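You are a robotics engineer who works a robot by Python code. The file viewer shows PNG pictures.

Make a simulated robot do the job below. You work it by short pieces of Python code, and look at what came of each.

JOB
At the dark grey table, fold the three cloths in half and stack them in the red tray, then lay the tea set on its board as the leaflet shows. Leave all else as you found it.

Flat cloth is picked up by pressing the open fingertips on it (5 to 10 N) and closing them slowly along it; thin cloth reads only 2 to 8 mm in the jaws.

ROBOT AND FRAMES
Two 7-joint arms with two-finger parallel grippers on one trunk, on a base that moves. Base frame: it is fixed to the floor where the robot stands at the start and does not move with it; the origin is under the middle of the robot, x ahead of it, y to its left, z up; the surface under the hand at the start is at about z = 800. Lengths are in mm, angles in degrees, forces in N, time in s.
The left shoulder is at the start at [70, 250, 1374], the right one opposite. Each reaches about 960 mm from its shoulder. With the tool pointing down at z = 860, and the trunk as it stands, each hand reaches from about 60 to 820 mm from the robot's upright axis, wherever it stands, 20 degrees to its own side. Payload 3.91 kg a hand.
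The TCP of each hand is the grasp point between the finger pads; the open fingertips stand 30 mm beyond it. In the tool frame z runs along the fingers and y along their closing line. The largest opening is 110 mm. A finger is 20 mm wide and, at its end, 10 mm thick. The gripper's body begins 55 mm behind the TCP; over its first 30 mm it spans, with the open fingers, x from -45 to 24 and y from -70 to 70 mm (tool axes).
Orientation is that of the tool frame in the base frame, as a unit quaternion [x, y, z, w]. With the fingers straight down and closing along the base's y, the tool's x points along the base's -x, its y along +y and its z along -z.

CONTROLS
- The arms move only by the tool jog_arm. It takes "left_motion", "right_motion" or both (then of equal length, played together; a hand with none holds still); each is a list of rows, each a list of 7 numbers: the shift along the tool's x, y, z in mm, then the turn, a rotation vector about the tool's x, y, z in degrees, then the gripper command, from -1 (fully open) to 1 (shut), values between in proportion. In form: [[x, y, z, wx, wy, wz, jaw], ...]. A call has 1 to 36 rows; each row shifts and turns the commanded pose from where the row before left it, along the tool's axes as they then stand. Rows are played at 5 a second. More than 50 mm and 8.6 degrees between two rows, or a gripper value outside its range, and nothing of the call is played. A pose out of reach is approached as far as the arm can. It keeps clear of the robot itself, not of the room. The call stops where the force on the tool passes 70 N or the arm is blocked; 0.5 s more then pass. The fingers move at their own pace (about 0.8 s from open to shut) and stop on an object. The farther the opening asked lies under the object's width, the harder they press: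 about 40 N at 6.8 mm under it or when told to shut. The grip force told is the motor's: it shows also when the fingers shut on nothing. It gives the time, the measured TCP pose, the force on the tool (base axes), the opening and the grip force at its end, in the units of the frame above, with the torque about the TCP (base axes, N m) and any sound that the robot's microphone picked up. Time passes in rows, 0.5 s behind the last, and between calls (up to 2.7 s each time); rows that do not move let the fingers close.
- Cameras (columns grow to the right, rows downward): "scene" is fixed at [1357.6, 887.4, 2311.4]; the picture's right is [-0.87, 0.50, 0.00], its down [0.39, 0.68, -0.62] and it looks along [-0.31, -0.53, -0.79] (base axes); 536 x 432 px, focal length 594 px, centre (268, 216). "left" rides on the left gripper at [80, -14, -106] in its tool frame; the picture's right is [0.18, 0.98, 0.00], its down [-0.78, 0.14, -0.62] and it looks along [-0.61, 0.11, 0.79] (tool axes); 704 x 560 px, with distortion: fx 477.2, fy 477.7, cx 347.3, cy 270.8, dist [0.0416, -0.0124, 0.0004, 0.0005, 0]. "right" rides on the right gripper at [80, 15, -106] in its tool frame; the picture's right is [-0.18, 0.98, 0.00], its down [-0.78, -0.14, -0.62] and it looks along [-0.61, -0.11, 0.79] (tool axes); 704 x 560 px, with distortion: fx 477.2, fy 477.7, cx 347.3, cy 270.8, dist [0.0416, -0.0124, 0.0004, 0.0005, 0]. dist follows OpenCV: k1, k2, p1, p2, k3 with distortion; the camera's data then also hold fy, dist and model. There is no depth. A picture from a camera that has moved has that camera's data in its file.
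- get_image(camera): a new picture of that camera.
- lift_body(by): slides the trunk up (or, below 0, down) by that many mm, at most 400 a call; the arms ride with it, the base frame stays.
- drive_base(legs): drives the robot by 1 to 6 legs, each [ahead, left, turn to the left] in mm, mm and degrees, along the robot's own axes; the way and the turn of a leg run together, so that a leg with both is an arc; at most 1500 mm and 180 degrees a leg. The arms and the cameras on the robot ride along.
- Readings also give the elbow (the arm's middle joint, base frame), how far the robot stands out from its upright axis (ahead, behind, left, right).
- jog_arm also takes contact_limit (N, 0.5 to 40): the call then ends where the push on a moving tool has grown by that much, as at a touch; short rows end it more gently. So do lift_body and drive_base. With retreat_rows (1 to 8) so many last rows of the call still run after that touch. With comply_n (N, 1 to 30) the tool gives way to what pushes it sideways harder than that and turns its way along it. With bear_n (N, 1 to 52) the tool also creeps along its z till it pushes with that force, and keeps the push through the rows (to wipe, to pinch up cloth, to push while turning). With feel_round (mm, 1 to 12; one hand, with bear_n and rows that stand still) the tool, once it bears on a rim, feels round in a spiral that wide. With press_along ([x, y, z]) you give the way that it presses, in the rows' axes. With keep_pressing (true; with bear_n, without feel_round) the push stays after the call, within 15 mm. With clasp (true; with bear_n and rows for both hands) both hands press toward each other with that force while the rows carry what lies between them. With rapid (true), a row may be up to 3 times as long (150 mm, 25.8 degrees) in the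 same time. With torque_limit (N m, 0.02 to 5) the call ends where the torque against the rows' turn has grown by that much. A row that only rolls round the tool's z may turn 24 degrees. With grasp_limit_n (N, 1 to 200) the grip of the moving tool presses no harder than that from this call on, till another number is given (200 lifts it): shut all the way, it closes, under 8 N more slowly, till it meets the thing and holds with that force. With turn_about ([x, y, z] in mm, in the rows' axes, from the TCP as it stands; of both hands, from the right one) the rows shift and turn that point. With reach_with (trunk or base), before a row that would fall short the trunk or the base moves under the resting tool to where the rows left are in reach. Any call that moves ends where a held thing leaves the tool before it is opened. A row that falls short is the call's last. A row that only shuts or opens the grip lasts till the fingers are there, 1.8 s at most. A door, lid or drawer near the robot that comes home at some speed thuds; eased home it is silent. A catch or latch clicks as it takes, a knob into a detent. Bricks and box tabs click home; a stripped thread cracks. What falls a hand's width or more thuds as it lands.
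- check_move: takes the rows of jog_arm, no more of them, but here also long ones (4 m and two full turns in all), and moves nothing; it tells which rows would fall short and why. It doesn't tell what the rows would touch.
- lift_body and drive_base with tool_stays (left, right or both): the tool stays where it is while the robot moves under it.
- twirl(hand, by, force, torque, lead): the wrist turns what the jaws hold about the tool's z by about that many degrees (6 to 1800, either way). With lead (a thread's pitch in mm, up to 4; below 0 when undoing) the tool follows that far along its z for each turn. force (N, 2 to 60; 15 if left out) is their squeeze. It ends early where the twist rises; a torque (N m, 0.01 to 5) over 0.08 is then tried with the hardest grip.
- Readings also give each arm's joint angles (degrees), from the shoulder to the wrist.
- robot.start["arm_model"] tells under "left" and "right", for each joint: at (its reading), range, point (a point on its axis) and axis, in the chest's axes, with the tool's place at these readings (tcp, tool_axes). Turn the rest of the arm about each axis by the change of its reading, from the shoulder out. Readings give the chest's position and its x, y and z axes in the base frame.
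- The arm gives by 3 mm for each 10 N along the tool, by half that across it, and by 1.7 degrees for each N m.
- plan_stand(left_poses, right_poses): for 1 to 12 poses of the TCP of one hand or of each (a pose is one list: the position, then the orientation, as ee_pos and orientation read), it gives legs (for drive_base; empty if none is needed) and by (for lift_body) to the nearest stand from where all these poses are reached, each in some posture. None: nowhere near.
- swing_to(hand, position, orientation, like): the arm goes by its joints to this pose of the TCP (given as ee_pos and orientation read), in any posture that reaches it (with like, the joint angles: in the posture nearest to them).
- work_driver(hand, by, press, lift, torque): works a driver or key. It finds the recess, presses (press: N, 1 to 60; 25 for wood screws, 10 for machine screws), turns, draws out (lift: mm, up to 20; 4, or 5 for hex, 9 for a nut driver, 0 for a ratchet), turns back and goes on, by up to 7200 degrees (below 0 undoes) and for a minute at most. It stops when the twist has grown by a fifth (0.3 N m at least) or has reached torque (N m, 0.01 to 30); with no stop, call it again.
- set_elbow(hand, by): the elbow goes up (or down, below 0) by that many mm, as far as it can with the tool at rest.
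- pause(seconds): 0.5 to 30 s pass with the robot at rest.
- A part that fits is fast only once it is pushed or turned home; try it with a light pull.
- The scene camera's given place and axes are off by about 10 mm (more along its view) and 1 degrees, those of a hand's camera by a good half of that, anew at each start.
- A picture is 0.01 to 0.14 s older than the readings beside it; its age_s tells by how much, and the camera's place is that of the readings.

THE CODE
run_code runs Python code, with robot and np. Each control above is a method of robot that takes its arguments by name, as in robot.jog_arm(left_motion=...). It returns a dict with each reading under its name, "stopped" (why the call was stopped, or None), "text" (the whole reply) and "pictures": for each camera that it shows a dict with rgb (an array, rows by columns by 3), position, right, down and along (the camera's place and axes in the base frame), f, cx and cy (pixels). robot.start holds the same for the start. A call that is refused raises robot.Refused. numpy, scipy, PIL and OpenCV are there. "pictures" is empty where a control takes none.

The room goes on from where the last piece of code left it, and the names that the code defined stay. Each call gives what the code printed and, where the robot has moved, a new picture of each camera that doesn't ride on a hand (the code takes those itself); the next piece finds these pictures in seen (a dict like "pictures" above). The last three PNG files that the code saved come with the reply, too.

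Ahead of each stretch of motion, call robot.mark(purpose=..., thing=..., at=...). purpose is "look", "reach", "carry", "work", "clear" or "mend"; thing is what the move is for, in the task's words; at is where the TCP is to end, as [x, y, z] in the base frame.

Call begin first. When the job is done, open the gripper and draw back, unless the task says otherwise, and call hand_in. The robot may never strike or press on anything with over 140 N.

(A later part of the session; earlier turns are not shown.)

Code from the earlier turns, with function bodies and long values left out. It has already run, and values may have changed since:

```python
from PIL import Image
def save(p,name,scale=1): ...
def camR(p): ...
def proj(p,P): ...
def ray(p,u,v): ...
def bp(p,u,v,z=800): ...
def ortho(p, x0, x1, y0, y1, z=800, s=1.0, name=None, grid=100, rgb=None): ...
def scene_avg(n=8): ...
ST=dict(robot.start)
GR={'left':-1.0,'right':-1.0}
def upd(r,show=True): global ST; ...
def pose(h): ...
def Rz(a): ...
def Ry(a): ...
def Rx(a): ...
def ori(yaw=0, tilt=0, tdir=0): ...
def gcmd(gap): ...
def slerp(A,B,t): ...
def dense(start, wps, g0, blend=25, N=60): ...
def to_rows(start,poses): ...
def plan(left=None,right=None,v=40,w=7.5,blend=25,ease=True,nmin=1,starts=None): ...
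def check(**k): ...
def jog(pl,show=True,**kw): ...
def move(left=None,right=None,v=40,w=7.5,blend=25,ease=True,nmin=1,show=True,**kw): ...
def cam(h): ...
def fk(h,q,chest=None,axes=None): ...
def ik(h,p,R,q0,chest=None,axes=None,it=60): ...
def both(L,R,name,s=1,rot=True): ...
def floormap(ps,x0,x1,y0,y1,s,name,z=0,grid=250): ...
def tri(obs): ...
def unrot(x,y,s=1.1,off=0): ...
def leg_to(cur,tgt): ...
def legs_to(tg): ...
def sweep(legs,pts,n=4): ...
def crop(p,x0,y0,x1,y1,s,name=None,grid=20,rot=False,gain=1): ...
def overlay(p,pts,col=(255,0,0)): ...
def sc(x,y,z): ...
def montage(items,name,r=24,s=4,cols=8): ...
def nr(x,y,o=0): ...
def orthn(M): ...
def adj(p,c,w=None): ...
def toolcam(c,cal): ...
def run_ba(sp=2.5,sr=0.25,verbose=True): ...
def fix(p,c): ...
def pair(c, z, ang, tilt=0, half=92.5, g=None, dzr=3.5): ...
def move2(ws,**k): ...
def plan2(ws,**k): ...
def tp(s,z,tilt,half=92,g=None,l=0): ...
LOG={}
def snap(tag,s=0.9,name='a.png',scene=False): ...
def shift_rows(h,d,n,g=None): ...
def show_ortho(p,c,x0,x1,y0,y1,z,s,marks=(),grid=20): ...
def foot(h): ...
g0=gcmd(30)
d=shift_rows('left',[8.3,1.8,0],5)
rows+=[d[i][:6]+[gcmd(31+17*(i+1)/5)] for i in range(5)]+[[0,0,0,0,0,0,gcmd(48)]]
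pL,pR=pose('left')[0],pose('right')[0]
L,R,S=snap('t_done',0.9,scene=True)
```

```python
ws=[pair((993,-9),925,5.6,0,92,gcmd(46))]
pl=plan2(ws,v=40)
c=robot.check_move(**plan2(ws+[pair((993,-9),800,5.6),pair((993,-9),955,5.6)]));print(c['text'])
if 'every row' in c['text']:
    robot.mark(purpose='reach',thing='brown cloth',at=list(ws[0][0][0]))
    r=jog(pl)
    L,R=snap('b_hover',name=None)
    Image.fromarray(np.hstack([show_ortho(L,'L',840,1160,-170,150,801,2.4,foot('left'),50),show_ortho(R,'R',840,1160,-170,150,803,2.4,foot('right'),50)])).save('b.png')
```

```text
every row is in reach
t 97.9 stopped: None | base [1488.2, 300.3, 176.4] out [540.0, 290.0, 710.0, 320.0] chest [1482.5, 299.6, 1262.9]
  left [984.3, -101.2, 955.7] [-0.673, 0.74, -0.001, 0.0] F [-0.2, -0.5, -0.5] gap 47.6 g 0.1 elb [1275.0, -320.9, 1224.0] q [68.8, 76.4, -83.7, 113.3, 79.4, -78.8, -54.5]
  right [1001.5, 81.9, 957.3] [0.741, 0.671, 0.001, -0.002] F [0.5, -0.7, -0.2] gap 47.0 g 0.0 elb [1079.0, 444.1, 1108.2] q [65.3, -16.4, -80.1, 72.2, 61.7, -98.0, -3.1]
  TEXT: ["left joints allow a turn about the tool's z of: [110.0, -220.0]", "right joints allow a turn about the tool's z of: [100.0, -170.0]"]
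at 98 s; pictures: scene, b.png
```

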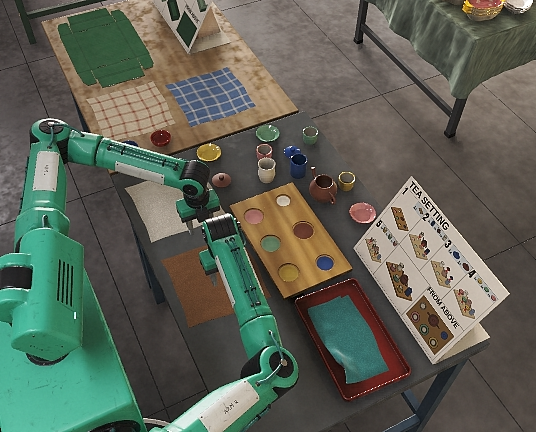

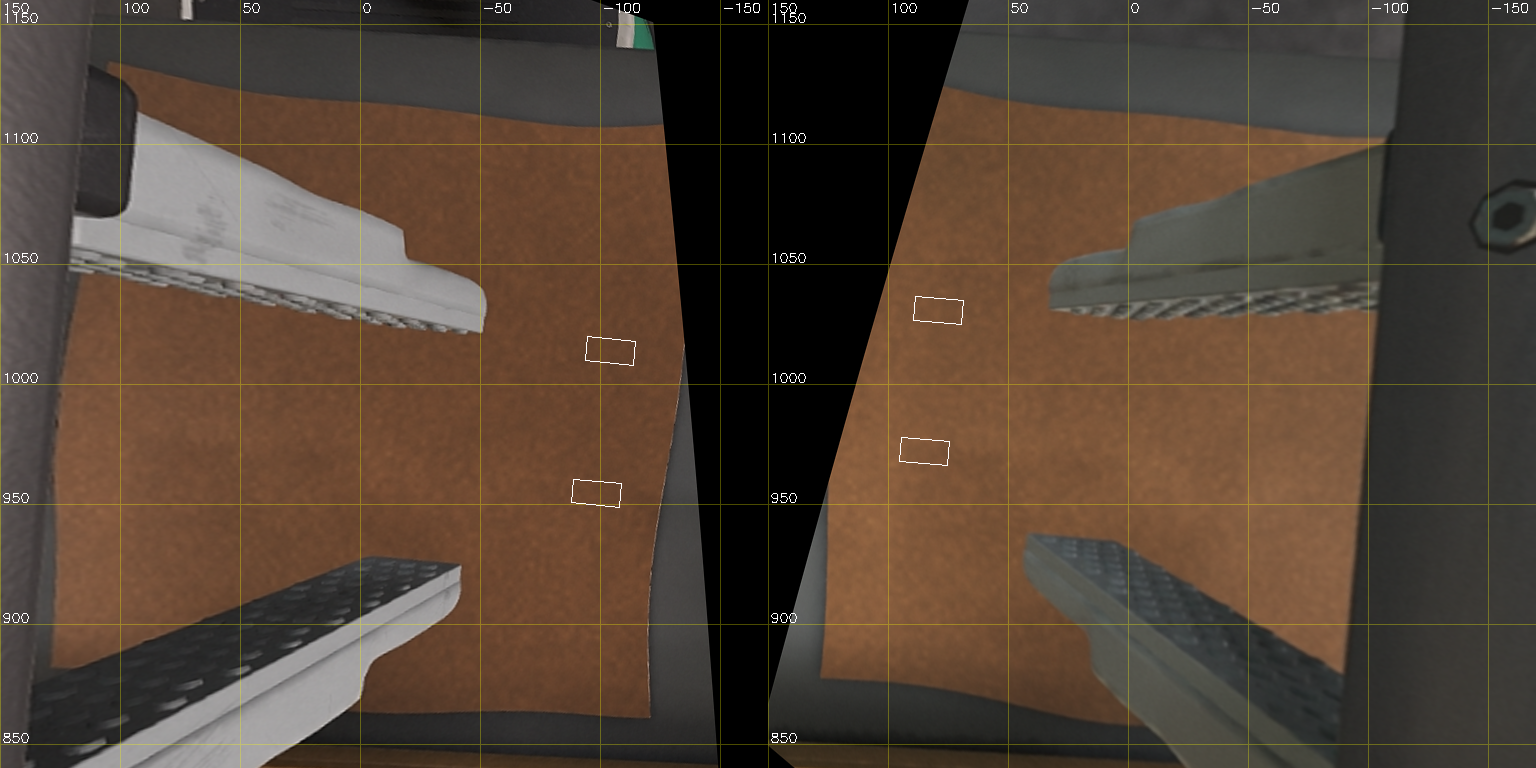

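```python
robot.mark(purpose='reach',thing='brown cloth',at=[984.3,-97,830])
r=move(left=[([984.3,-97,880],ori(84.5)),([984.3,-97,837],None)],right=[([996.8,87.5,880],ori(264.5)),([996.8,87.5,840],None)],v=30,show=False)
def FT(h): return np.array(ST[h+'_force']),np.array(ST[h+'_wrist_torque'])
B0={h:FT(h) for h in('left','right')}
def cop(h):
    F,T=FT(h);F=F-B0[h][0];T=T-B0[h][1];R=pose(h)[1];T=T-np.cross(R.apply([0,0,0.03]),F)
    return np.array([-T[1],T[0]])/F[2]*1000,F
robot.mark(purpose='work',thing='brown cloth (pinch up its middle line)',at=[984.3,-97,830])
g=gcmd(46);rows=[[0,0,0,0,0,0,g]]*7
r=jog(dict(left_motion=rows,right_motion=rows),bear_n=9,keep_pressing=True)
for h in B0: print(h,cop(h),pose(h)[1].apply([0,0,1]).round(4))
L,R=snap('b_press',name=None)
Image.fromarray(np.hstack([show_ortho(L,'L',840,1160,-170,0,801,2.4,foot('left'),50),show_ortho(R,'R',840,1160,-20,150,803,2.4,foot('right'),50)])).save('b.png')
```

```text
t 101.8 stopped: None | base [1488.2, 300.3, 176.4] out [540.0, 290.0, 690.0, 320.0] chest [1484.3, 300.7, 1261.7]
  left [983.9, -96.8, 829.0] [-0.673, 0.74, -0.004, -0.001] F [1.1, -1.0, 7.6] gap 44.1 g 2.6 elb [1245.0, -303.2, 1183.9] q [60.5, 69.6, -91.3, 104.3, 71.3, -65.3, -53.1]
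  right [996.9, 87.5, 833.8] [0.741, 0.671, 0.0, -0.003] F [1.2, 0.5, 8.6] gap 44.4 g 1.7 elb [1107.1, 442.1, 1057.2] q [56.9, -16.5, -86.2, 62.6, 55.3, -86.9, -8.5]
  TEXT: ["left joints allow a turn about the tool's z of: [120.0, -230.0]", "right joints allow a turn about the tool's z of: [70.0, -170.0]"]
left (array([ 1.14889574, -1.80755864]), array([ 1. , -0.8,  7.9])) [ 0.0039 -0.0073 -1.    ]
right (array([-14.47678439,   6.87810571]), array([0.9, 1.3, 8.7])) [-0.004   0.0044 -1.    ]
at 102 s; pictures: scene, b.png
```

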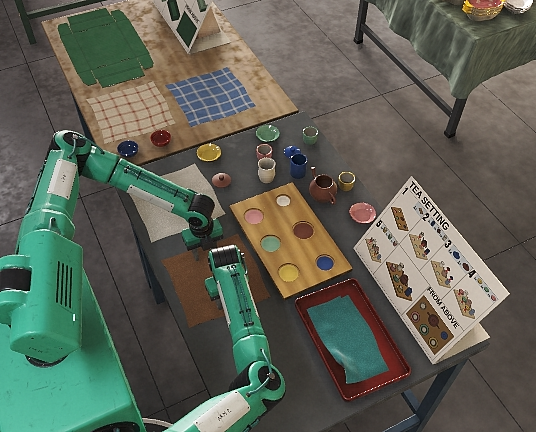

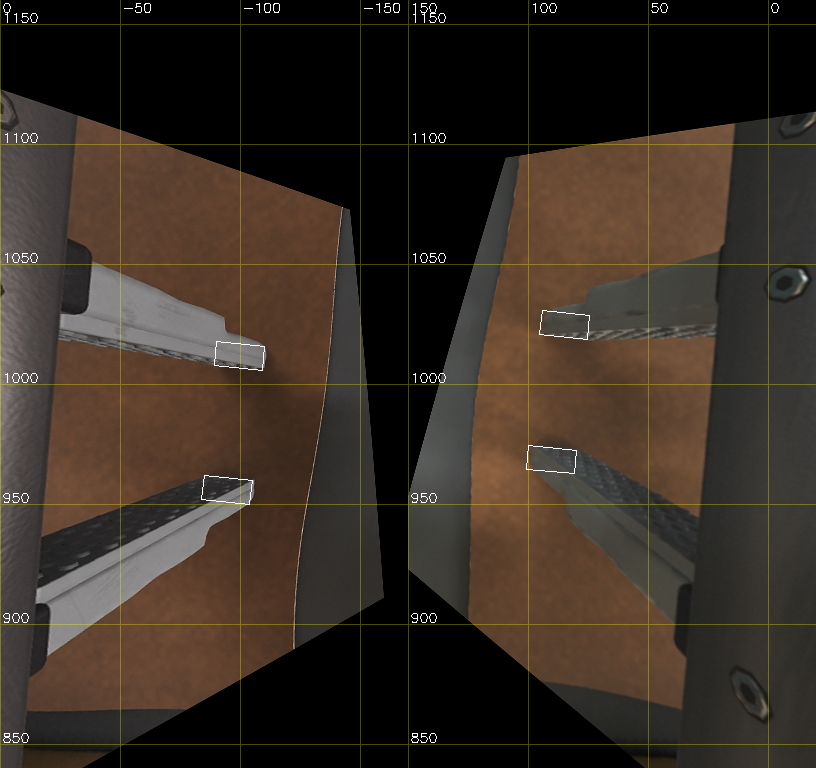

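```python
cl=[[0,0,0,0,0,0,float(x)] for x in np.linspace(g,1,12)[1:]]+[[0,0,0,0,0,0,1]]*2
r=jog(dict(left_motion=[[0,0,0,0,0,0,g]]*2+cl,right_motion=[[0,0,0,0.3,0,0,g],[0,0,0,0,0,0,g]]+cl),bear_n=8.5)
for h in B0: print(h,cop(h))
L,R=snap('b_pinch',0.8)
Image.fromarray(np.hstack([show_ortho(L,'L',840,1160,-170,0,801,2.4,foot('left'),50),show_ortho(R,'R',840,1160,-20,150,803,2.4,foot('right'),50)])).save('b.png')
```

```text
t 103.9 stopped: stopped in row 5 (right hand): the held thing left the tool; the commanded pose is now the measured one | base [1488.2, 300.3, 176.4] out [540.0, 290.0, 690.0, 320.0] chest [1482.8, 299.5, 1261.6]
  left [983.9, -96.7, 829.2] [-0.67, 0.742, -0.004, 0.0] F [0.3, -0.2, 0.9] gap 31.9 g 0.4 elb [1246.0, -303.0, 1184.1] q [60.5, 69.8, -91.2, 104.6, 71.3, -65.4, -53.4]
  right [996.5, 87.5, 834.1] [0.741, 0.671, -0.002, -0.003] F [0.3, -0.9, 0.5] gap 31.9 g 0.1 elb [1107.1, 444.0, 1056.0] q [56.9, -16.2, -86.1, 63.3, 55.2, -86.9, -8.3]
  TEXT: ["left joints allow a turn about the tool's z of: [120.0, -230.0]", "right joints allow a turn about the tool's z of: [80.0, -170.0]", 'stopped in row 5 (right hand): the held thing left the tool; the commanded pose is now the measured one']
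left (array([ 11.50594309, -16.48849402]), array([0.2, 0. , 1.2]))
right (array([ 0.20983954, 21.6136414 ]), array([ 0. , -0.1,  0.6]))
at 104 s; pictures: scene, a.png, b.png
```

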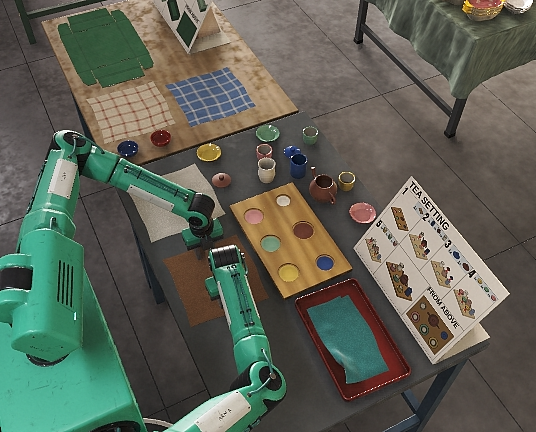

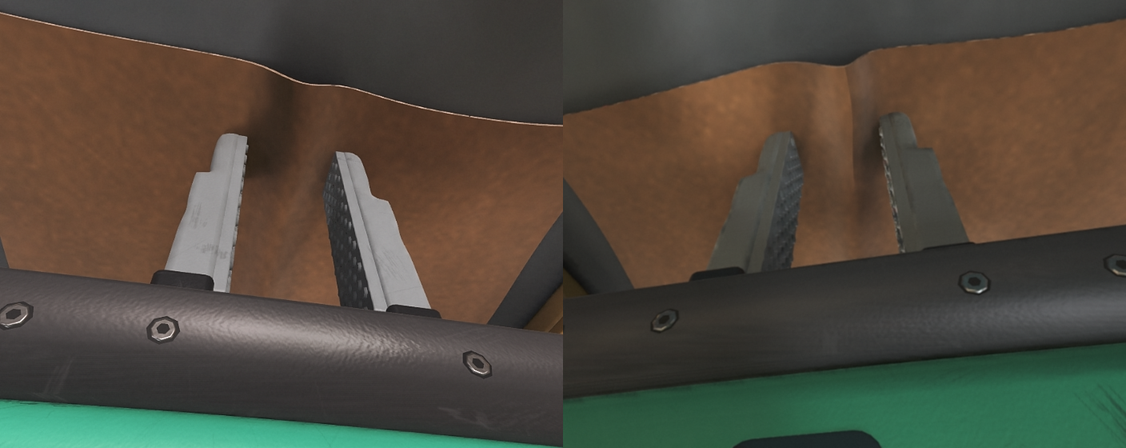

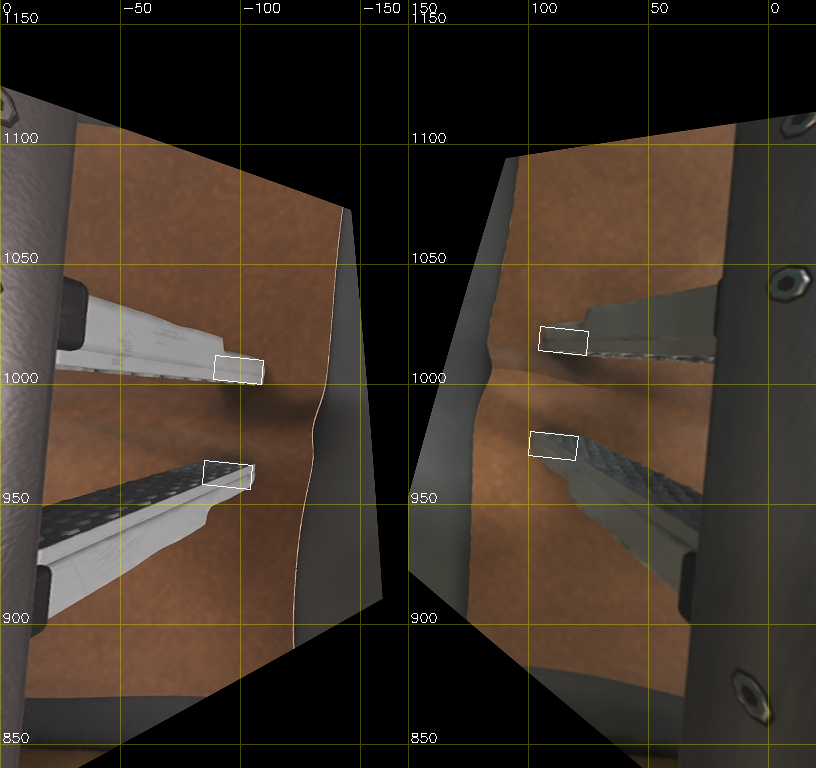

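```python
g=gcmd(32);GR.update(left=g,right=g)
rows=[[0,0,0,0,0,0,g]]*4+[[0,0,0,0,0,0,float(x)] for x in np.linspace(g,1,9)[1:]]+[[0,0,0,0,0,0,1]]*2
r=jog(dict(left_motion=rows,right_motion=rows),bear_n=8)
L,R=snap('b_pinch',0.8)
Image.fromarray(np.hstack([show_ortho(L,'L',840,1160,-170,0,801,2.4,foot('left'),50),show_ortho(R,'R',840,1160,-20,150,803,2.4,foot('right'),50)])).save('b.png')
```

```text
t 107.8 stopped: None | base [1488.2, 300.3, 176.4] out [540.0, 290.0, 690.0, 320.0] chest [1484.3, 300.6, 1262.0]
  left [984.0, -96.5, 828.9] [-0.67, 0.742, -0.001, -0.002] F [0.1, -0.2, 8.7] gap 2.0 g 39.8 elb [1246.0, -303.0, 1184.1] q [60.1, 69.8, -91.0, 104.4, 71.0, -65.0, -53.4]
  right [997.5, 86.5, 833.8] [0.741, 0.672, -0.001, -0.002] F [2.6, -0.2, 8.4] gap 2.3 g 40.2 elb [1107.9, 441.1, 1056.2] q [56.8, -16.6, -86.1, 62.5, 55.3, -87.0, -8.8]
  TEXT: ["left joints allow a turn about the tool's z of: [120.0, -230.0]", "right joints allow a turn about the tool's z of: [70.0, -170.0]"]
at 108 s; pictures: scene, a.png, b.png
```

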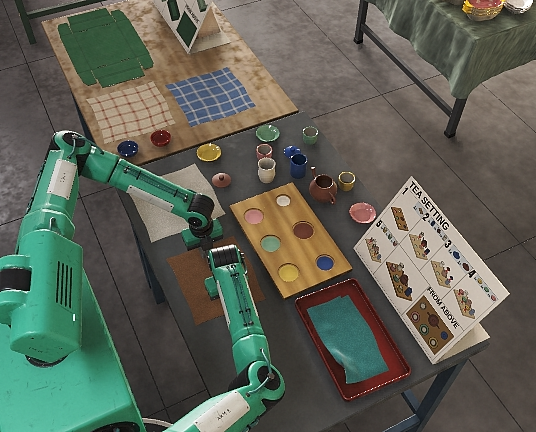

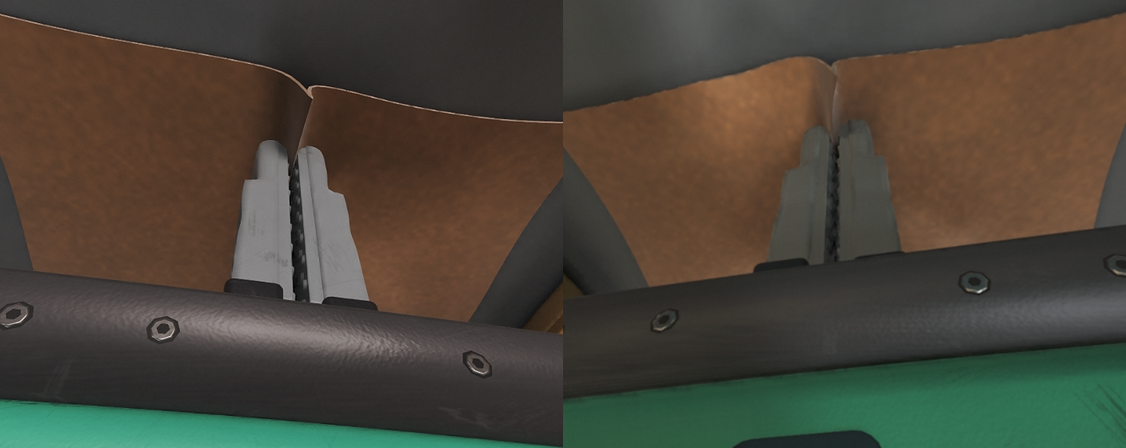

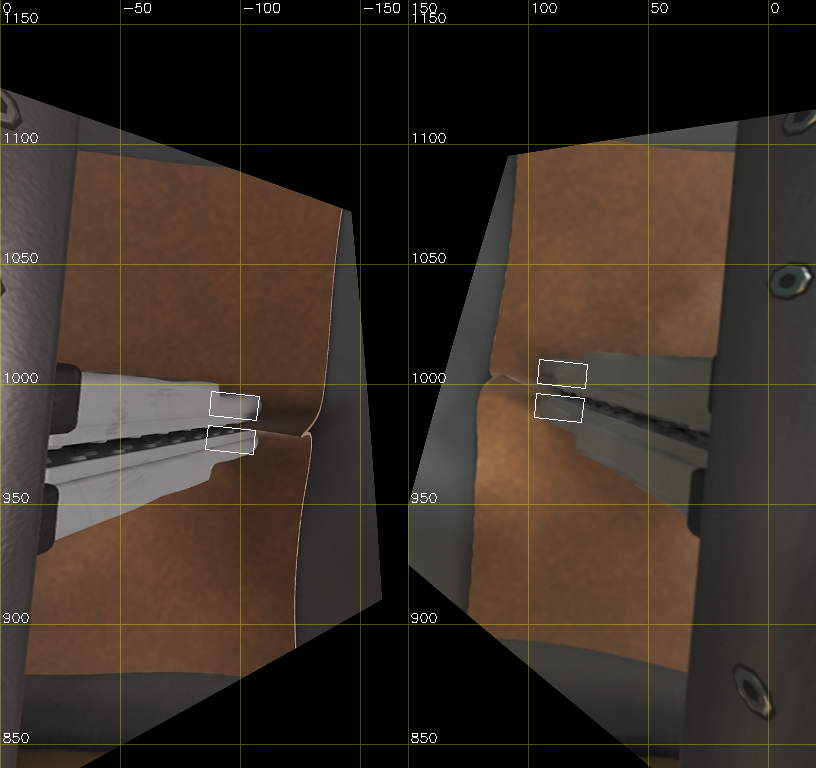

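```python
c0=(pose('left')[0]+pose('right')[0])/2
ws=[pair(c0[:2],900,4.5,0,92),pair(c0[:2]+[-10,10],965,5,2,92)]
w2=[tp(95,968,10,l=-90),tp(-48,946,20)]
c=robot.check_move(**plan2(ws+w2));print(c['text'])
robot.mark(purpose='work',thing='brown cloth (fold in half by lifting its middle line)',at=list(ws[-1][0][0]))
r=move2(ws,v=25,show=False)
L,R=snap('b_hang',0.8)
print(ST['left_finger_gap'],ST['right_finger_gap'],r['stopped'])
if r['stopped'] is None and min(ST['left_finger_gap'],ST['right_finger_gap'])>1 and 'every row' in c['text']:
    robot.mark(purpose='carry',thing='brown cloth onto the teal one in the red tray',at=list(w2[-1][0][0]))
    r=move2(w2,v=30,blend=60)
    L,R=snap('b_over',0.8,'b.png')
```

```text
every row is in reach
2.0 2.3 None
t 114.2 stopped: None | base [1488.2, 300.3, 176.4] out [800.0, 290.0, 440.0, 450.0] chest [1480.5, 302.6, 1262.5]
  left [716.3, 262.9, 974.8] [-0.656, 0.734, 0.13, -0.116] F [0.2, -0.4, -0.4] gap 2.0 g 40.2 elb [1021.1, -30.9, 1178.9] q [77.2, 18.8, -84.3, 69.6, 62.6, -73.7, -40.0]
  right [734.4, 444.2, 978.3] [0.731, 0.66, -0.114, -0.131] F [0.4, -0.8, 0.1] gap 2.3 g 40.4 elb [1069.8, 694.9, 1159.0] q [73.6, 20.0, -77.9, 72.3, 56.9, -79.3, -35.5]
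  TEXT: ["left joints allow a turn about the tool's z of: [130.0, -250.0]", "right joints allow a turn about the tool's z of: [250.0, -140.0]"]
at 114 s; pictures: scene, a.png, b.png
```

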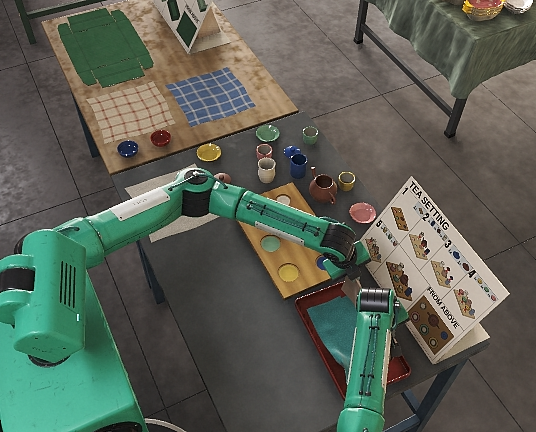

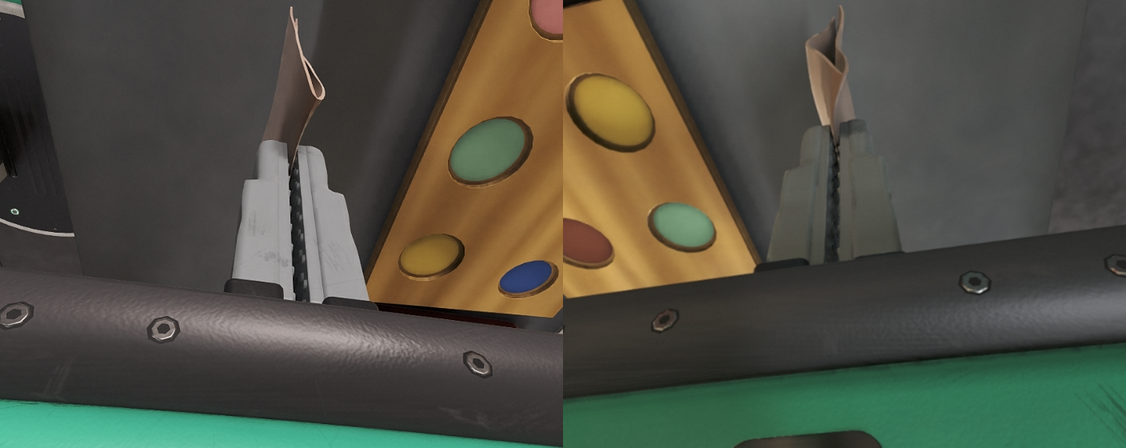

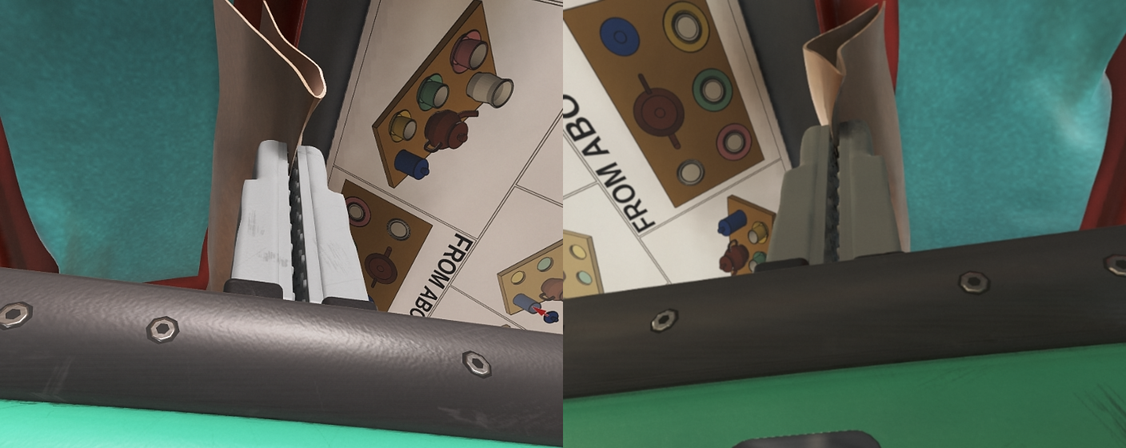

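```python
ws=[tp(-49,918,24),tp(-4,872,30),tp(47,823,36)]
robot.mark(purpose='carry',thing='brown cloth onto the teal one in the red tray',at=list(ws[-1][0][0]))
r=move2(ws,v=14)
L,R,S=snap('b_laid',0.9,scene=True);crop(S,270,260,430,410,5,'b.png',0);
```

```text
t 117.4 stopped: None | base [1488.1, 300.3, 176.4] out [690.0, 290.0, 490.0, 490.0] chest [1481.5, 302.9, 1262.4]
  left [817.7, 250.8, 846.4] [-0.637, 0.706, 0.229, -0.208] F [0.2, -0.2, -0.2] gap 2.0 g 39.9 elb [1070.0, -91.9, 1097.0] q [63.1, 27.6, -92.2, 91.4, 28.7, -64.3, -12.6]
  right [837.4, 433.8, 851.1] [0.706, 0.637, -0.208, -0.229] F [0.4, -0.6, 0.1] gap 2.3 g 40.0 elb [1129.1, 740.9, 1076.1] q [59.0, 27.5, -86.5, 93.1, 25.8, -70.6, -11.0]
  TEXT: ["left joints allow a turn about the tool's z of: [200.0, -250.0]", "right joints allow a turn about the tool's z of: [230.0, -200.0]"]
at 117 s; pictures: scene, a.png, b.png
```

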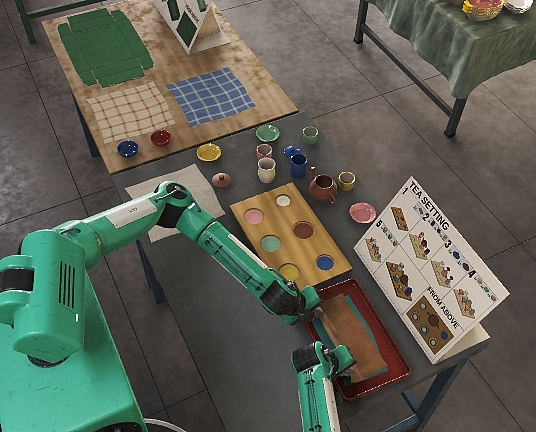

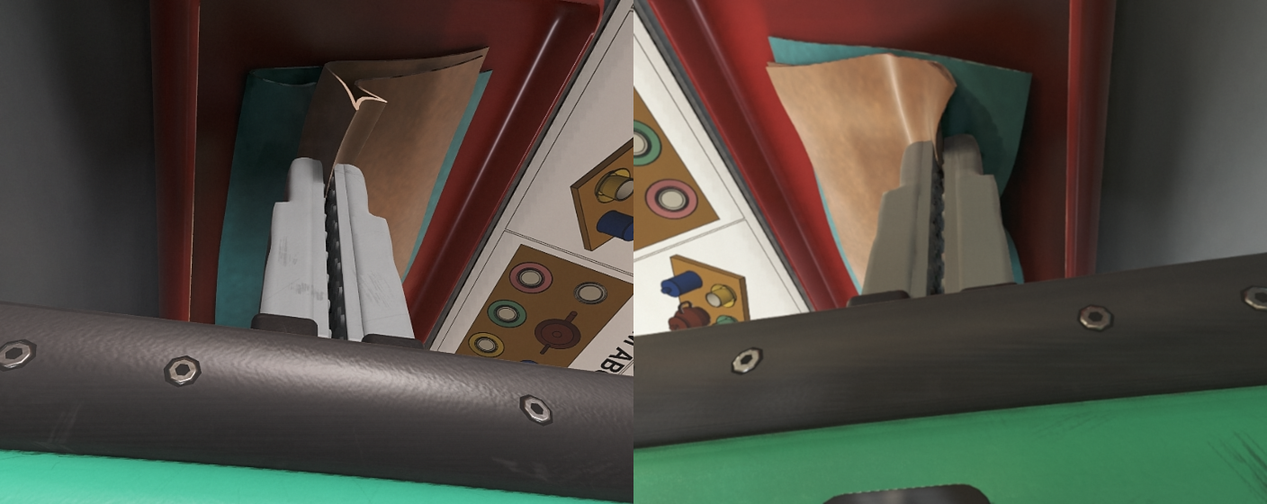

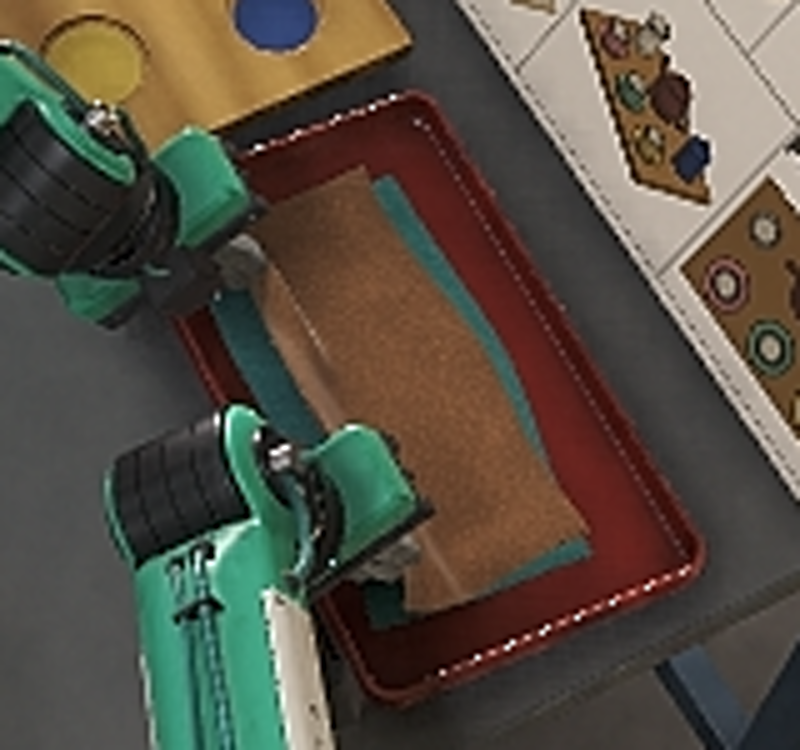

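```python
def seq(parts):
    # parts: list of (waypoint pairs, plan options), played as one call
    out={'left_motion':[],'right_motion':[]};st={h:pose(h) for h in('left','right')};g0=dict(GR)
    for ws,k in parts:
        p=plan2(ws,starts=st,**k)
        for a in out: out[a]+=p[a];GR[a.split('_')[0]]=p[a][-1][6]
        st=dict(left=ws[-1][0][:2],right=ws[-1][1][:2])
    GR.update(g0);return out
robot.mark(purpose='clear',thing='brown cloth',at=list(tp(150,930,10)[0][0]))
pl=seq([([tp(53,821,38)],dict(nmin=2)),([tp(57,825,38,g=gcmd(22))],dict(nmin=3)),([tp(88,858,36),pair((930,330),930,4,8,92,gcmd(46))],dict(v=28))])
r=jog(pl)
L,R,S=snap('b_done',0.9,scene=True)
Image.fromarray(np.hstack([ortho(fix(p,c),640,890,170,530,809,1.45,None,50) for p,c in ((L,'L'),(R,'R'),(S,'S'))])).save('b.png')
```

```text
t 120.6 stopped: None | base [1488.2, 300.3, 176.4] out [600.0, 290.0, 520.0, 510.0] chest [1481.5, 302.8, 1262.4]
  left [928.0, 238.1, 958.1] [-0.68, 0.73, 0.052, -0.049] F [-0.2, -0.4, -0.5] gap 46.4 g 0.0 elb [1060.1, -119.9, 1154.0] q [71.5, 32.2, -84.6, 106.9, 65.6, -87.7, -16.6]
  right [940.7, 420.5, 963.3] [0.731, 0.678, -0.048, -0.053] F [0.4, -0.7, -0.1] gap 44.4 g 0.1 elb [1116.0, 758.1, 1122.0] q [66.0, 30.1, -77.3, 106.9, 62.1, -93.8, -16.3]
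  TEXT: ["left joints allow a turn about the tool's z of: [160.0, -210.0]", "right joints allow a turn about the tool's z of: [200.0, -160.0]"]
at 121 s; pictures: scene, a.png, b.png
```

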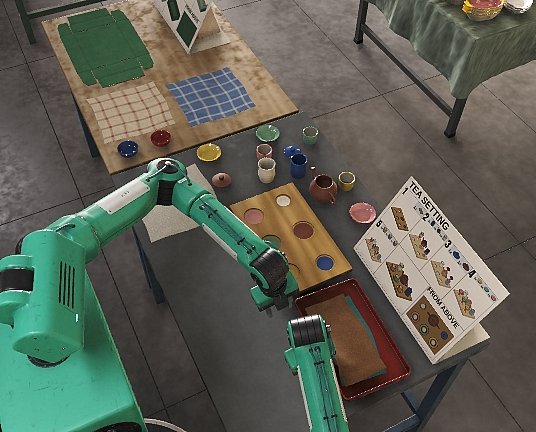

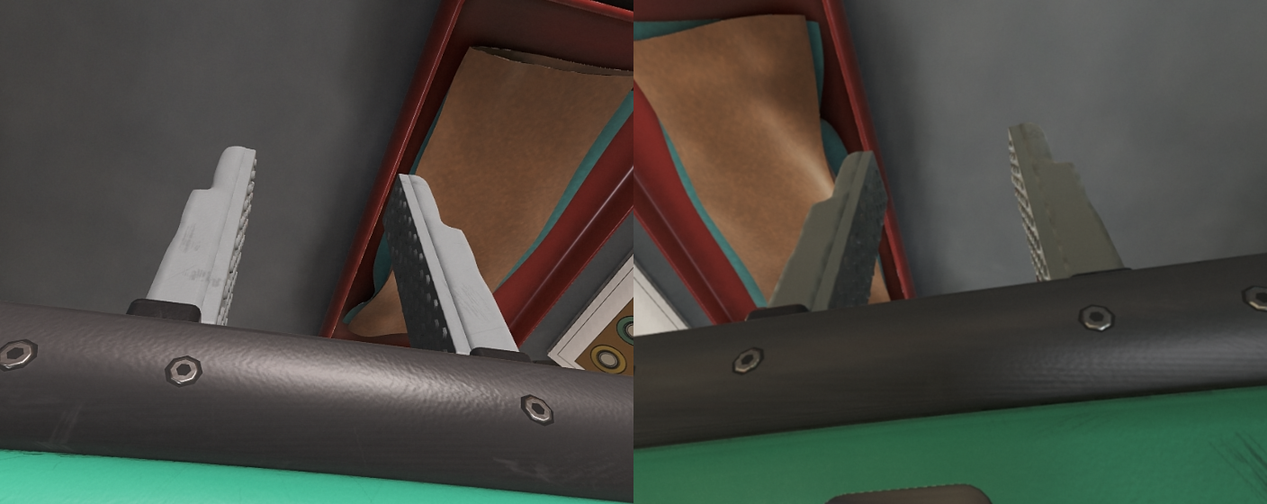

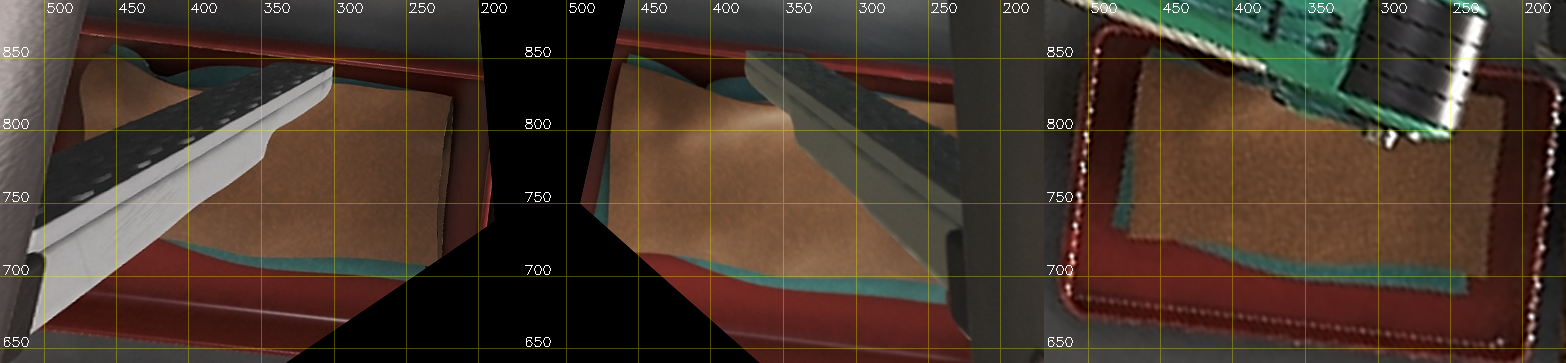

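```python
ws=[pair((974,-337),925,2,0,92,gcmd(46))]
robot.mark(purpose='reach',thing='white cloth',at=list(ws[0][0][0]))
r=upd(robot.drive_base(legs=legs_to([(1470,-60,176.4)])),False);print(r['stopped'],ST['robot x, y, heading'])
LOG['w_way']=(cam('left'),cam('right'),scene_avg(4),dict(ST))
pl=plan2(ws,v=40)
c=robot.check_move(**plan2(ws+[pair((974,-337),800,2),pair((974,-337),965,2)]));print(c['text'])
if 'every row' in c['text']:
    r=jog(pl)
    L,R=snap('w_hover',name=None)
    Image.fromarray(np.hstack([show_ortho(L,'L',820,1140,-500,-180,801,2.4,foot('left'),50),show_ortho(R,'R',820,1140,-500,-180,803,2.4,foot('right'),50)])).save('b.png')
    crop(LOG['w_way'][2],285,270,425,410,5,'a.png',0)
```

```text
None [1468.7, -54.1, 177.0]
every row is in reach
t 126.3 stopped: None | base [1468.7, -54.0, 177.0] out [540.0, 290.0, 710.0, 320.0] chest [1467.4, -59.5, 1262.3]
  left [970.5, -429.2, 954.0] [-0.695, 0.719, -0.001, 0.001] F [-0.3, -0.2, -0.4] gap 46.4 g 0.1 elb [1244.0, -673.1, 1213.1] q [67.3, 73.2, -82.1, 115.1, 78.0, -80.3, -46.4]
  right [976.9, -244.1, 958.7] [0.721, 0.693, 0.0, 0.0] F [0.4, -0.7, -0.1] gap 44.4 g 0.0 elb [1054.0, 118.9, 1107.0] q [65.9, -11.2, -79.9, 77.2, 63.3, -98.1, -6.5]
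  TEXT: ["left joints allow a turn about the tool's z of: [120.0, -220.0]", "right joints allow a turn about the tool's z of: [150.0, -170.0]"]
at 126 s; pictures: scene, b.png, a.png
```

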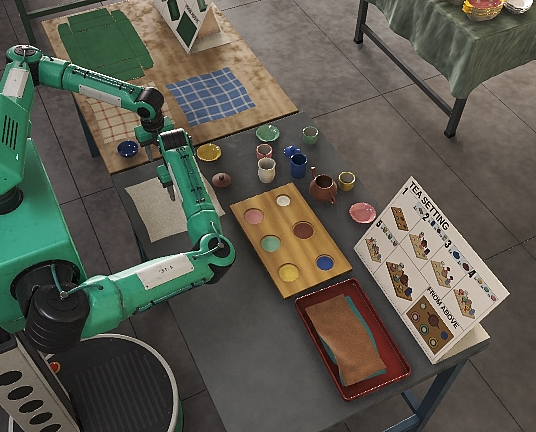

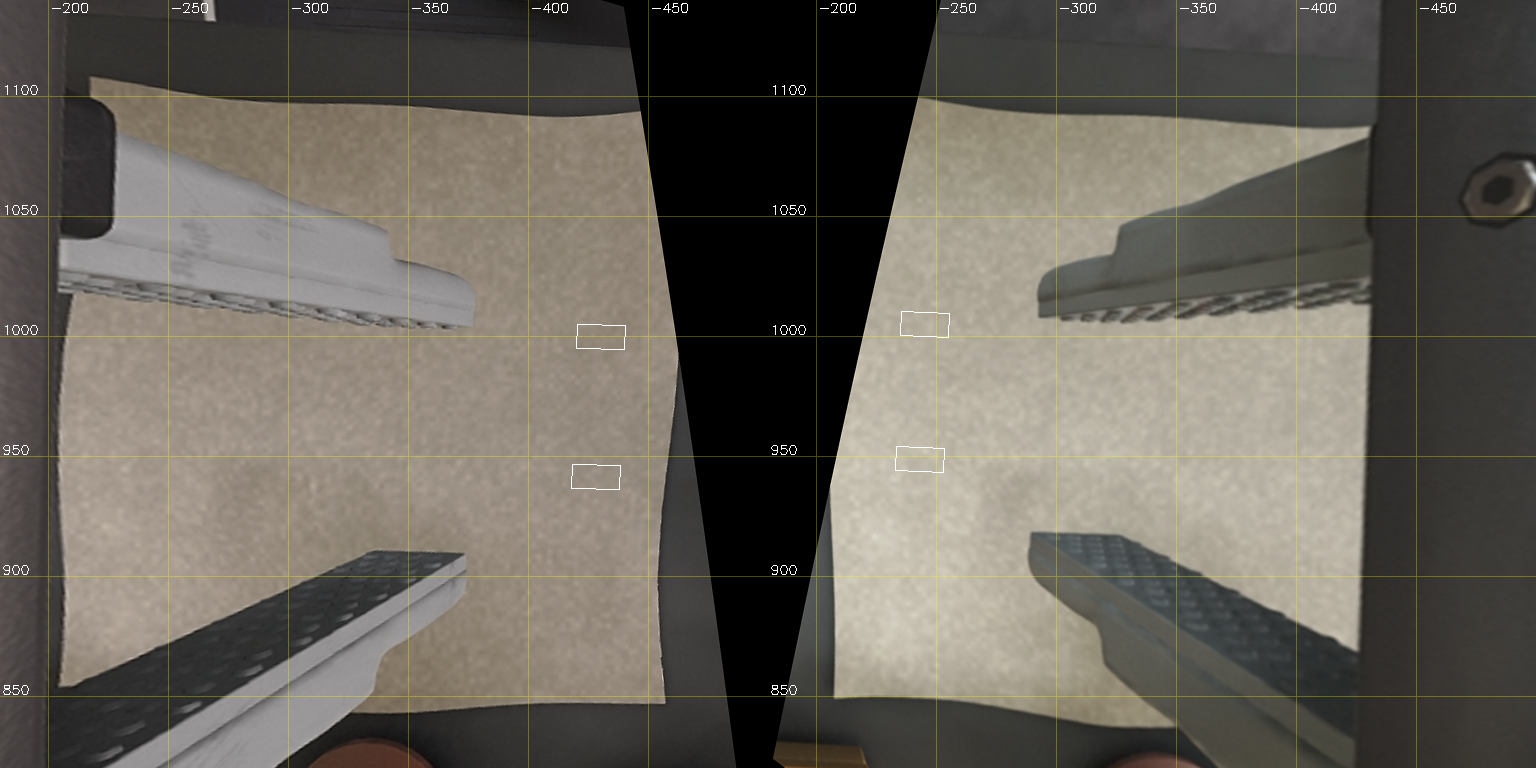

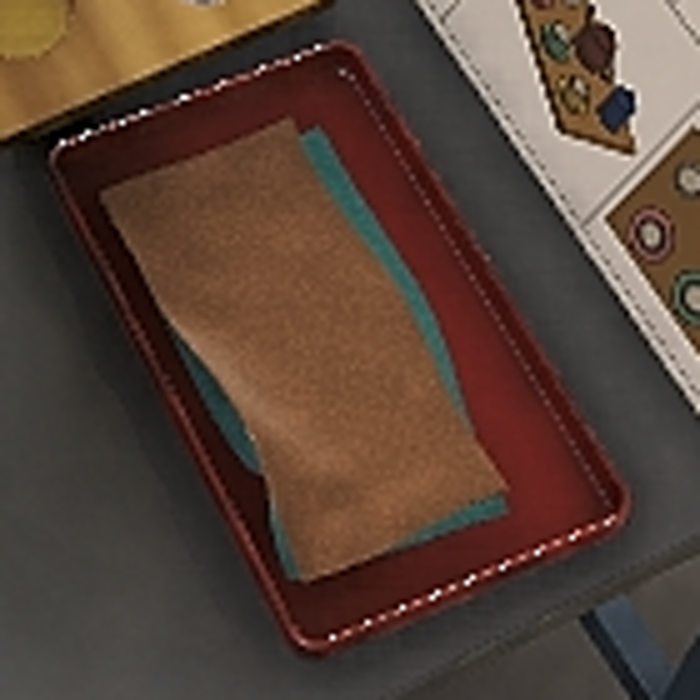

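```python
robot.mark(purpose='reach',thing='white cloth',at=[970,-426,830])
r=move(left=[([970,-426,880],ori(88)),([970,-426,836],None)],right=[([972,-241.5,880],ori(268,0.4,178)),([972,-241.5,840],None)],v=30,show=False)
B0={h:FT(h) for h in('left','right')}
robot.mark(purpose='work',thing='white cloth (pinch up its middle line)',at=[970,-426,830])
g=gcmd(46);rows=[[0,0,0,0,0,0,g]]*8+[[0,0,0,0,0,0,float(x)] for x in np.linspace(g,1,12)[1:]]+[[0,0,0,0,0,0,1]]*2
r=jog(dict(left_motion=rows,right_motion=rows),bear_n=8.5)
L,R=snap('w_pinch',0.8)
Image.fromarray(np.hstack([show_ortho(L,'L',820,1140,-500,-330,801,2.4,foot('left'),50),show_ortho(R,'R',820,1140,-350,-180,803,2.4,foot('right'),50)])).save('b.png')
```

```text
t 134.4 stopped: None | base [1468.7, -54.0, 176.9] out [540.0, 290.0, 690.0, 320.0] chest [1469.5, -58.5, 1262.0]
  left [970.1, -425.4, 829.2] [-0.695, 0.719, 0.004, -0.003] F [0.4, 0.3, 8.6] gap 2.3 g 39.7 elb [1222.0, -654.9, 1171.1] q [58.2, 67.2, -88.5, 106.2, 68.8, -66.7, -45.5]
  right [973.1, -242.8, 833.9] [0.718, 0.696, -0.002, -0.001] F [2.8, 0.0, 8.2] gap 2.3 g 40.0 elb [1079.9, 112.9, 1059.0] q [58.3, -11.8, -87.2, 67.2, 57.4, -86.2, -12.1]
  TEXT: ["left joints allow a turn about the tool's z of: [130.0, -220.0]", "right joints allow a turn about the tool's z of: [140.0, -160.0]"]
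at 134 s; pictures: scene, a.png, b.png
```

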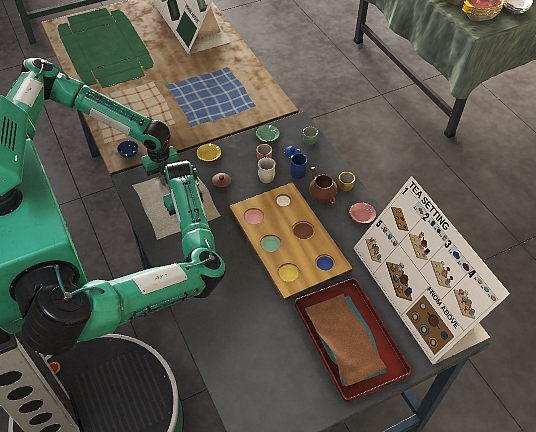

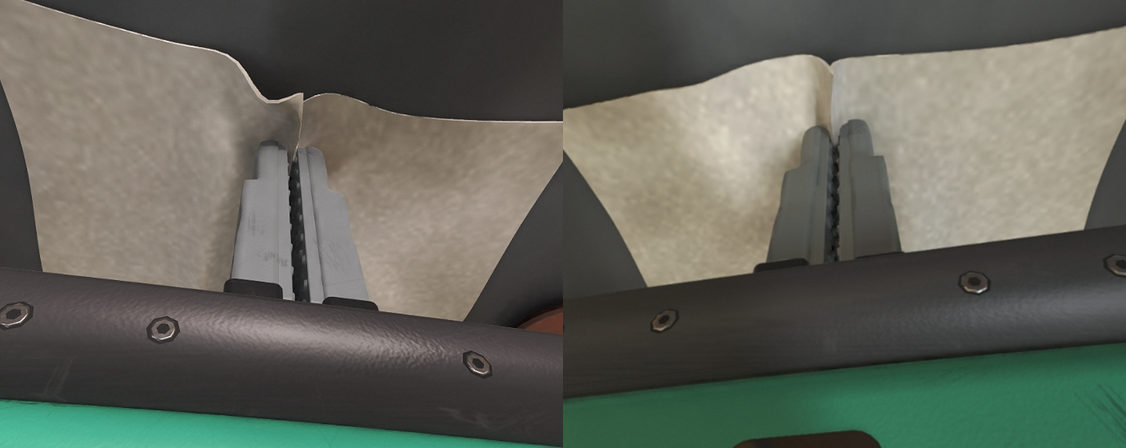

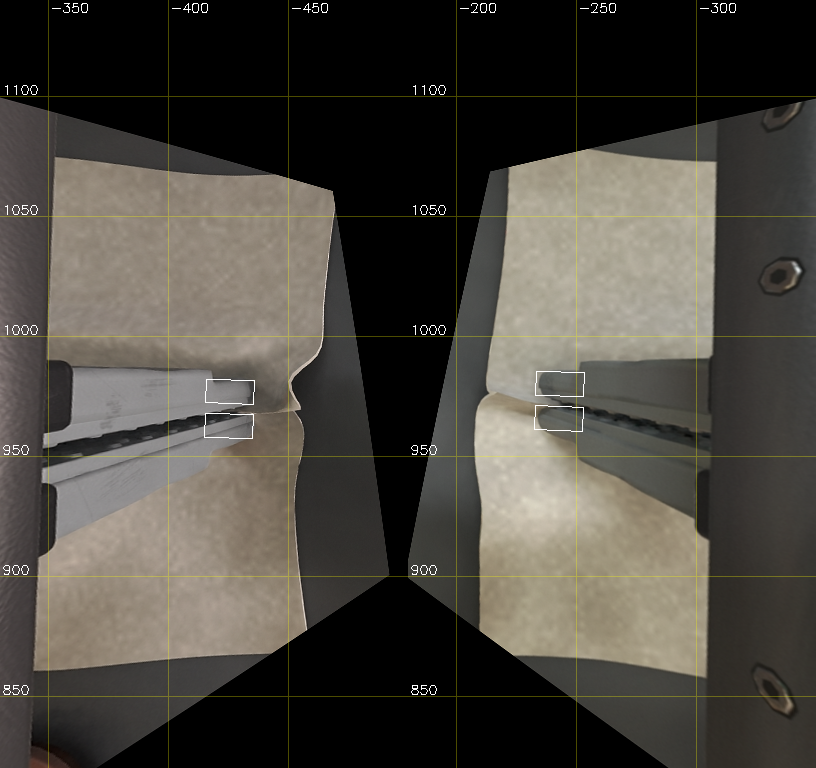

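```python
c0=(pose('left')[0]+pose('right')[0])/2
ws=[pair(c0[:2],900,1.5,0,91.5),pair(c0[:2]+[-5,10],972,3,2,91.5)]
robot.mark(purpose='work',thing='white cloth (fold in half by lifting its middle line)',at=list(ws[-1][0][0]))
r=move2(ws,v=25,show=False)
L,R=snap('w_hang',0.8)
print(ST['left_finger_gap'],ST['right_finger_gap'],r['stopped'])
w2=[tp(95,974,10,91.5,l=-90),tp(-48,952,20,91.5)]
if r['stopped'] is None and min(ST['left_finger_gap'],ST['right_finger_gap'])>1:
    robot.mark(purpose='carry',thing='white cloth onto the stack in the red tray',at=list(w2[-1][0][0]))
    r=upd(robot.drive_base(legs=legs_to([(1488,300,176.4)])),False);print(r['stopped'],ST['robot x, y, heading'])
    c=robot.check_move(**plan2(w2));print(c['text'])
    if r['stopped'] is None and 'every row' in c['text']:
        r=move2(w2,v=30,blend=60)
        L,R=snap('w_over',0.8,'b.png')
```

```text
2.3 2.3 None
None [1489.7, 298.8, 176.4]
every row is in reach
t 143.1 stopped: None | base [1489.7, 298.6, 176.5] out [810.0, 290.0, 440.0, 450.0] chest [1484.7, 299.0, 1262.4]
  left [715.6, 262.5, 979.2] [-0.659, 0.732, 0.126, -0.118] F [0.2, 0.0, -0.6] gap 2.3 g 40.4 elb [1024.1, -27.0, 1173.0] q [76.1, 17.9, -81.3, 68.3, 60.8, -75.7, -40.9]
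  right [734.8, 443.7, 983.8] [0.731, 0.66, -0.116, -0.127] F [0.3, -1.3, -0.2] gap 2.3 g 39.9 elb [1076.0, 690.0, 1157.1] q [73.3, 19.5, -76.2, 71.3, 56.7, -79.9, -37.1]
  TEXT: ["left joints allow a turn about the tool's z of: [130.0, -250.0]", "right joints allow a turn about the tool's z of: [250.0, -140.0]"]
at 143 s; pictures: scene, a.png, b.png
```

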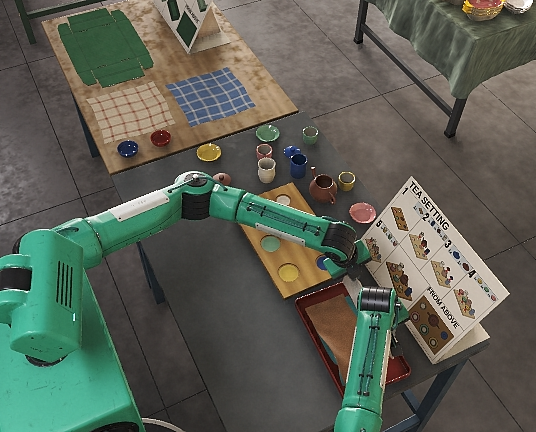

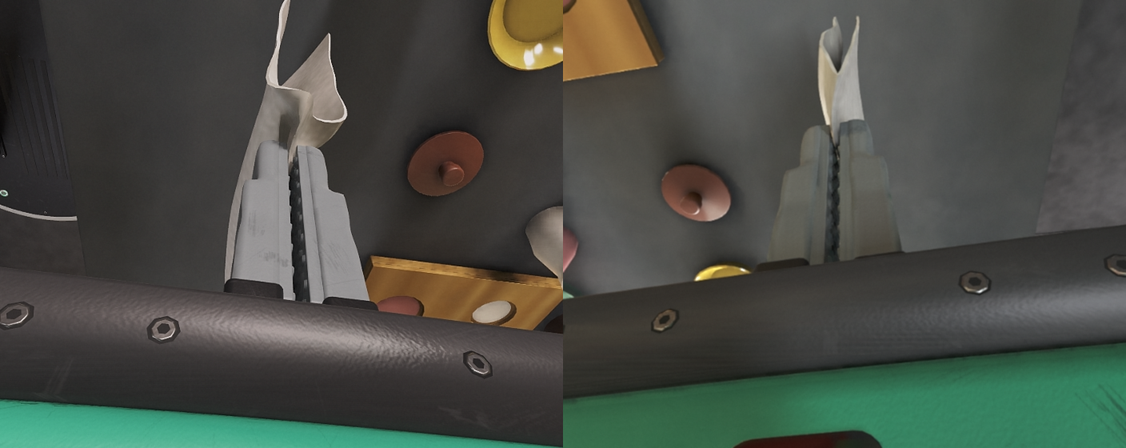

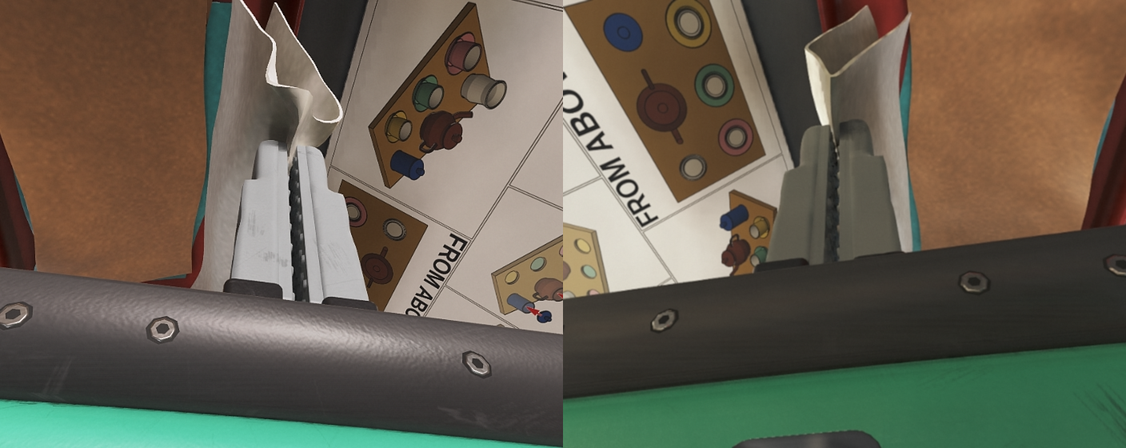

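```python
ws=[tp(-47,921,24,91.5),tp(-3,876,30,91.5),tp(51,830,38,91.5)]
robot.mark(purpose='carry',thing='white cloth onto the stack in the red tray',at=list(ws[-1][0][0]))
r=move2(ws,v=14)
L,R,S=snap('w_laid',0.9,scene=True);crop(S,270,260,430,410,5,'b.png',0);
```

```text
t 146.4 stopped: None | base [1489.7, 298.6, 176.5] out [690.0, 290.0, 490.0, 490.0] chest [1485.8, 299.2, 1263.0]
  left [823.3, 250.8, 852.4] [-0.632, 0.703, 0.245, -0.217] F [0.2, 0.3, -0.4] gap 2.3 g 40.2 elb [1078.8, -98.0, 1086.8] q [60.8, 28.1, -89.5, 92.8, 25.2, -65.1, -12.8]
  right [841.4, 432.5, 856.5] [0.702, 0.633, -0.217, -0.244] F [0.2, -0.8, 0.0] gap 2.3 g 40.4 elb [1135.9, 740.1, 1077.3] q [58.9, 27.7, -86.7, 94.1, 23.3, -70.8, -10.1]
  TEXT: ["left joints allow a turn about the tool's z of: [200.0, -240.0]", "right joints allow a turn about the tool's z of: [230.0, -210.0]"]
at 146 s; pictures: scene, a.png, b.png
```

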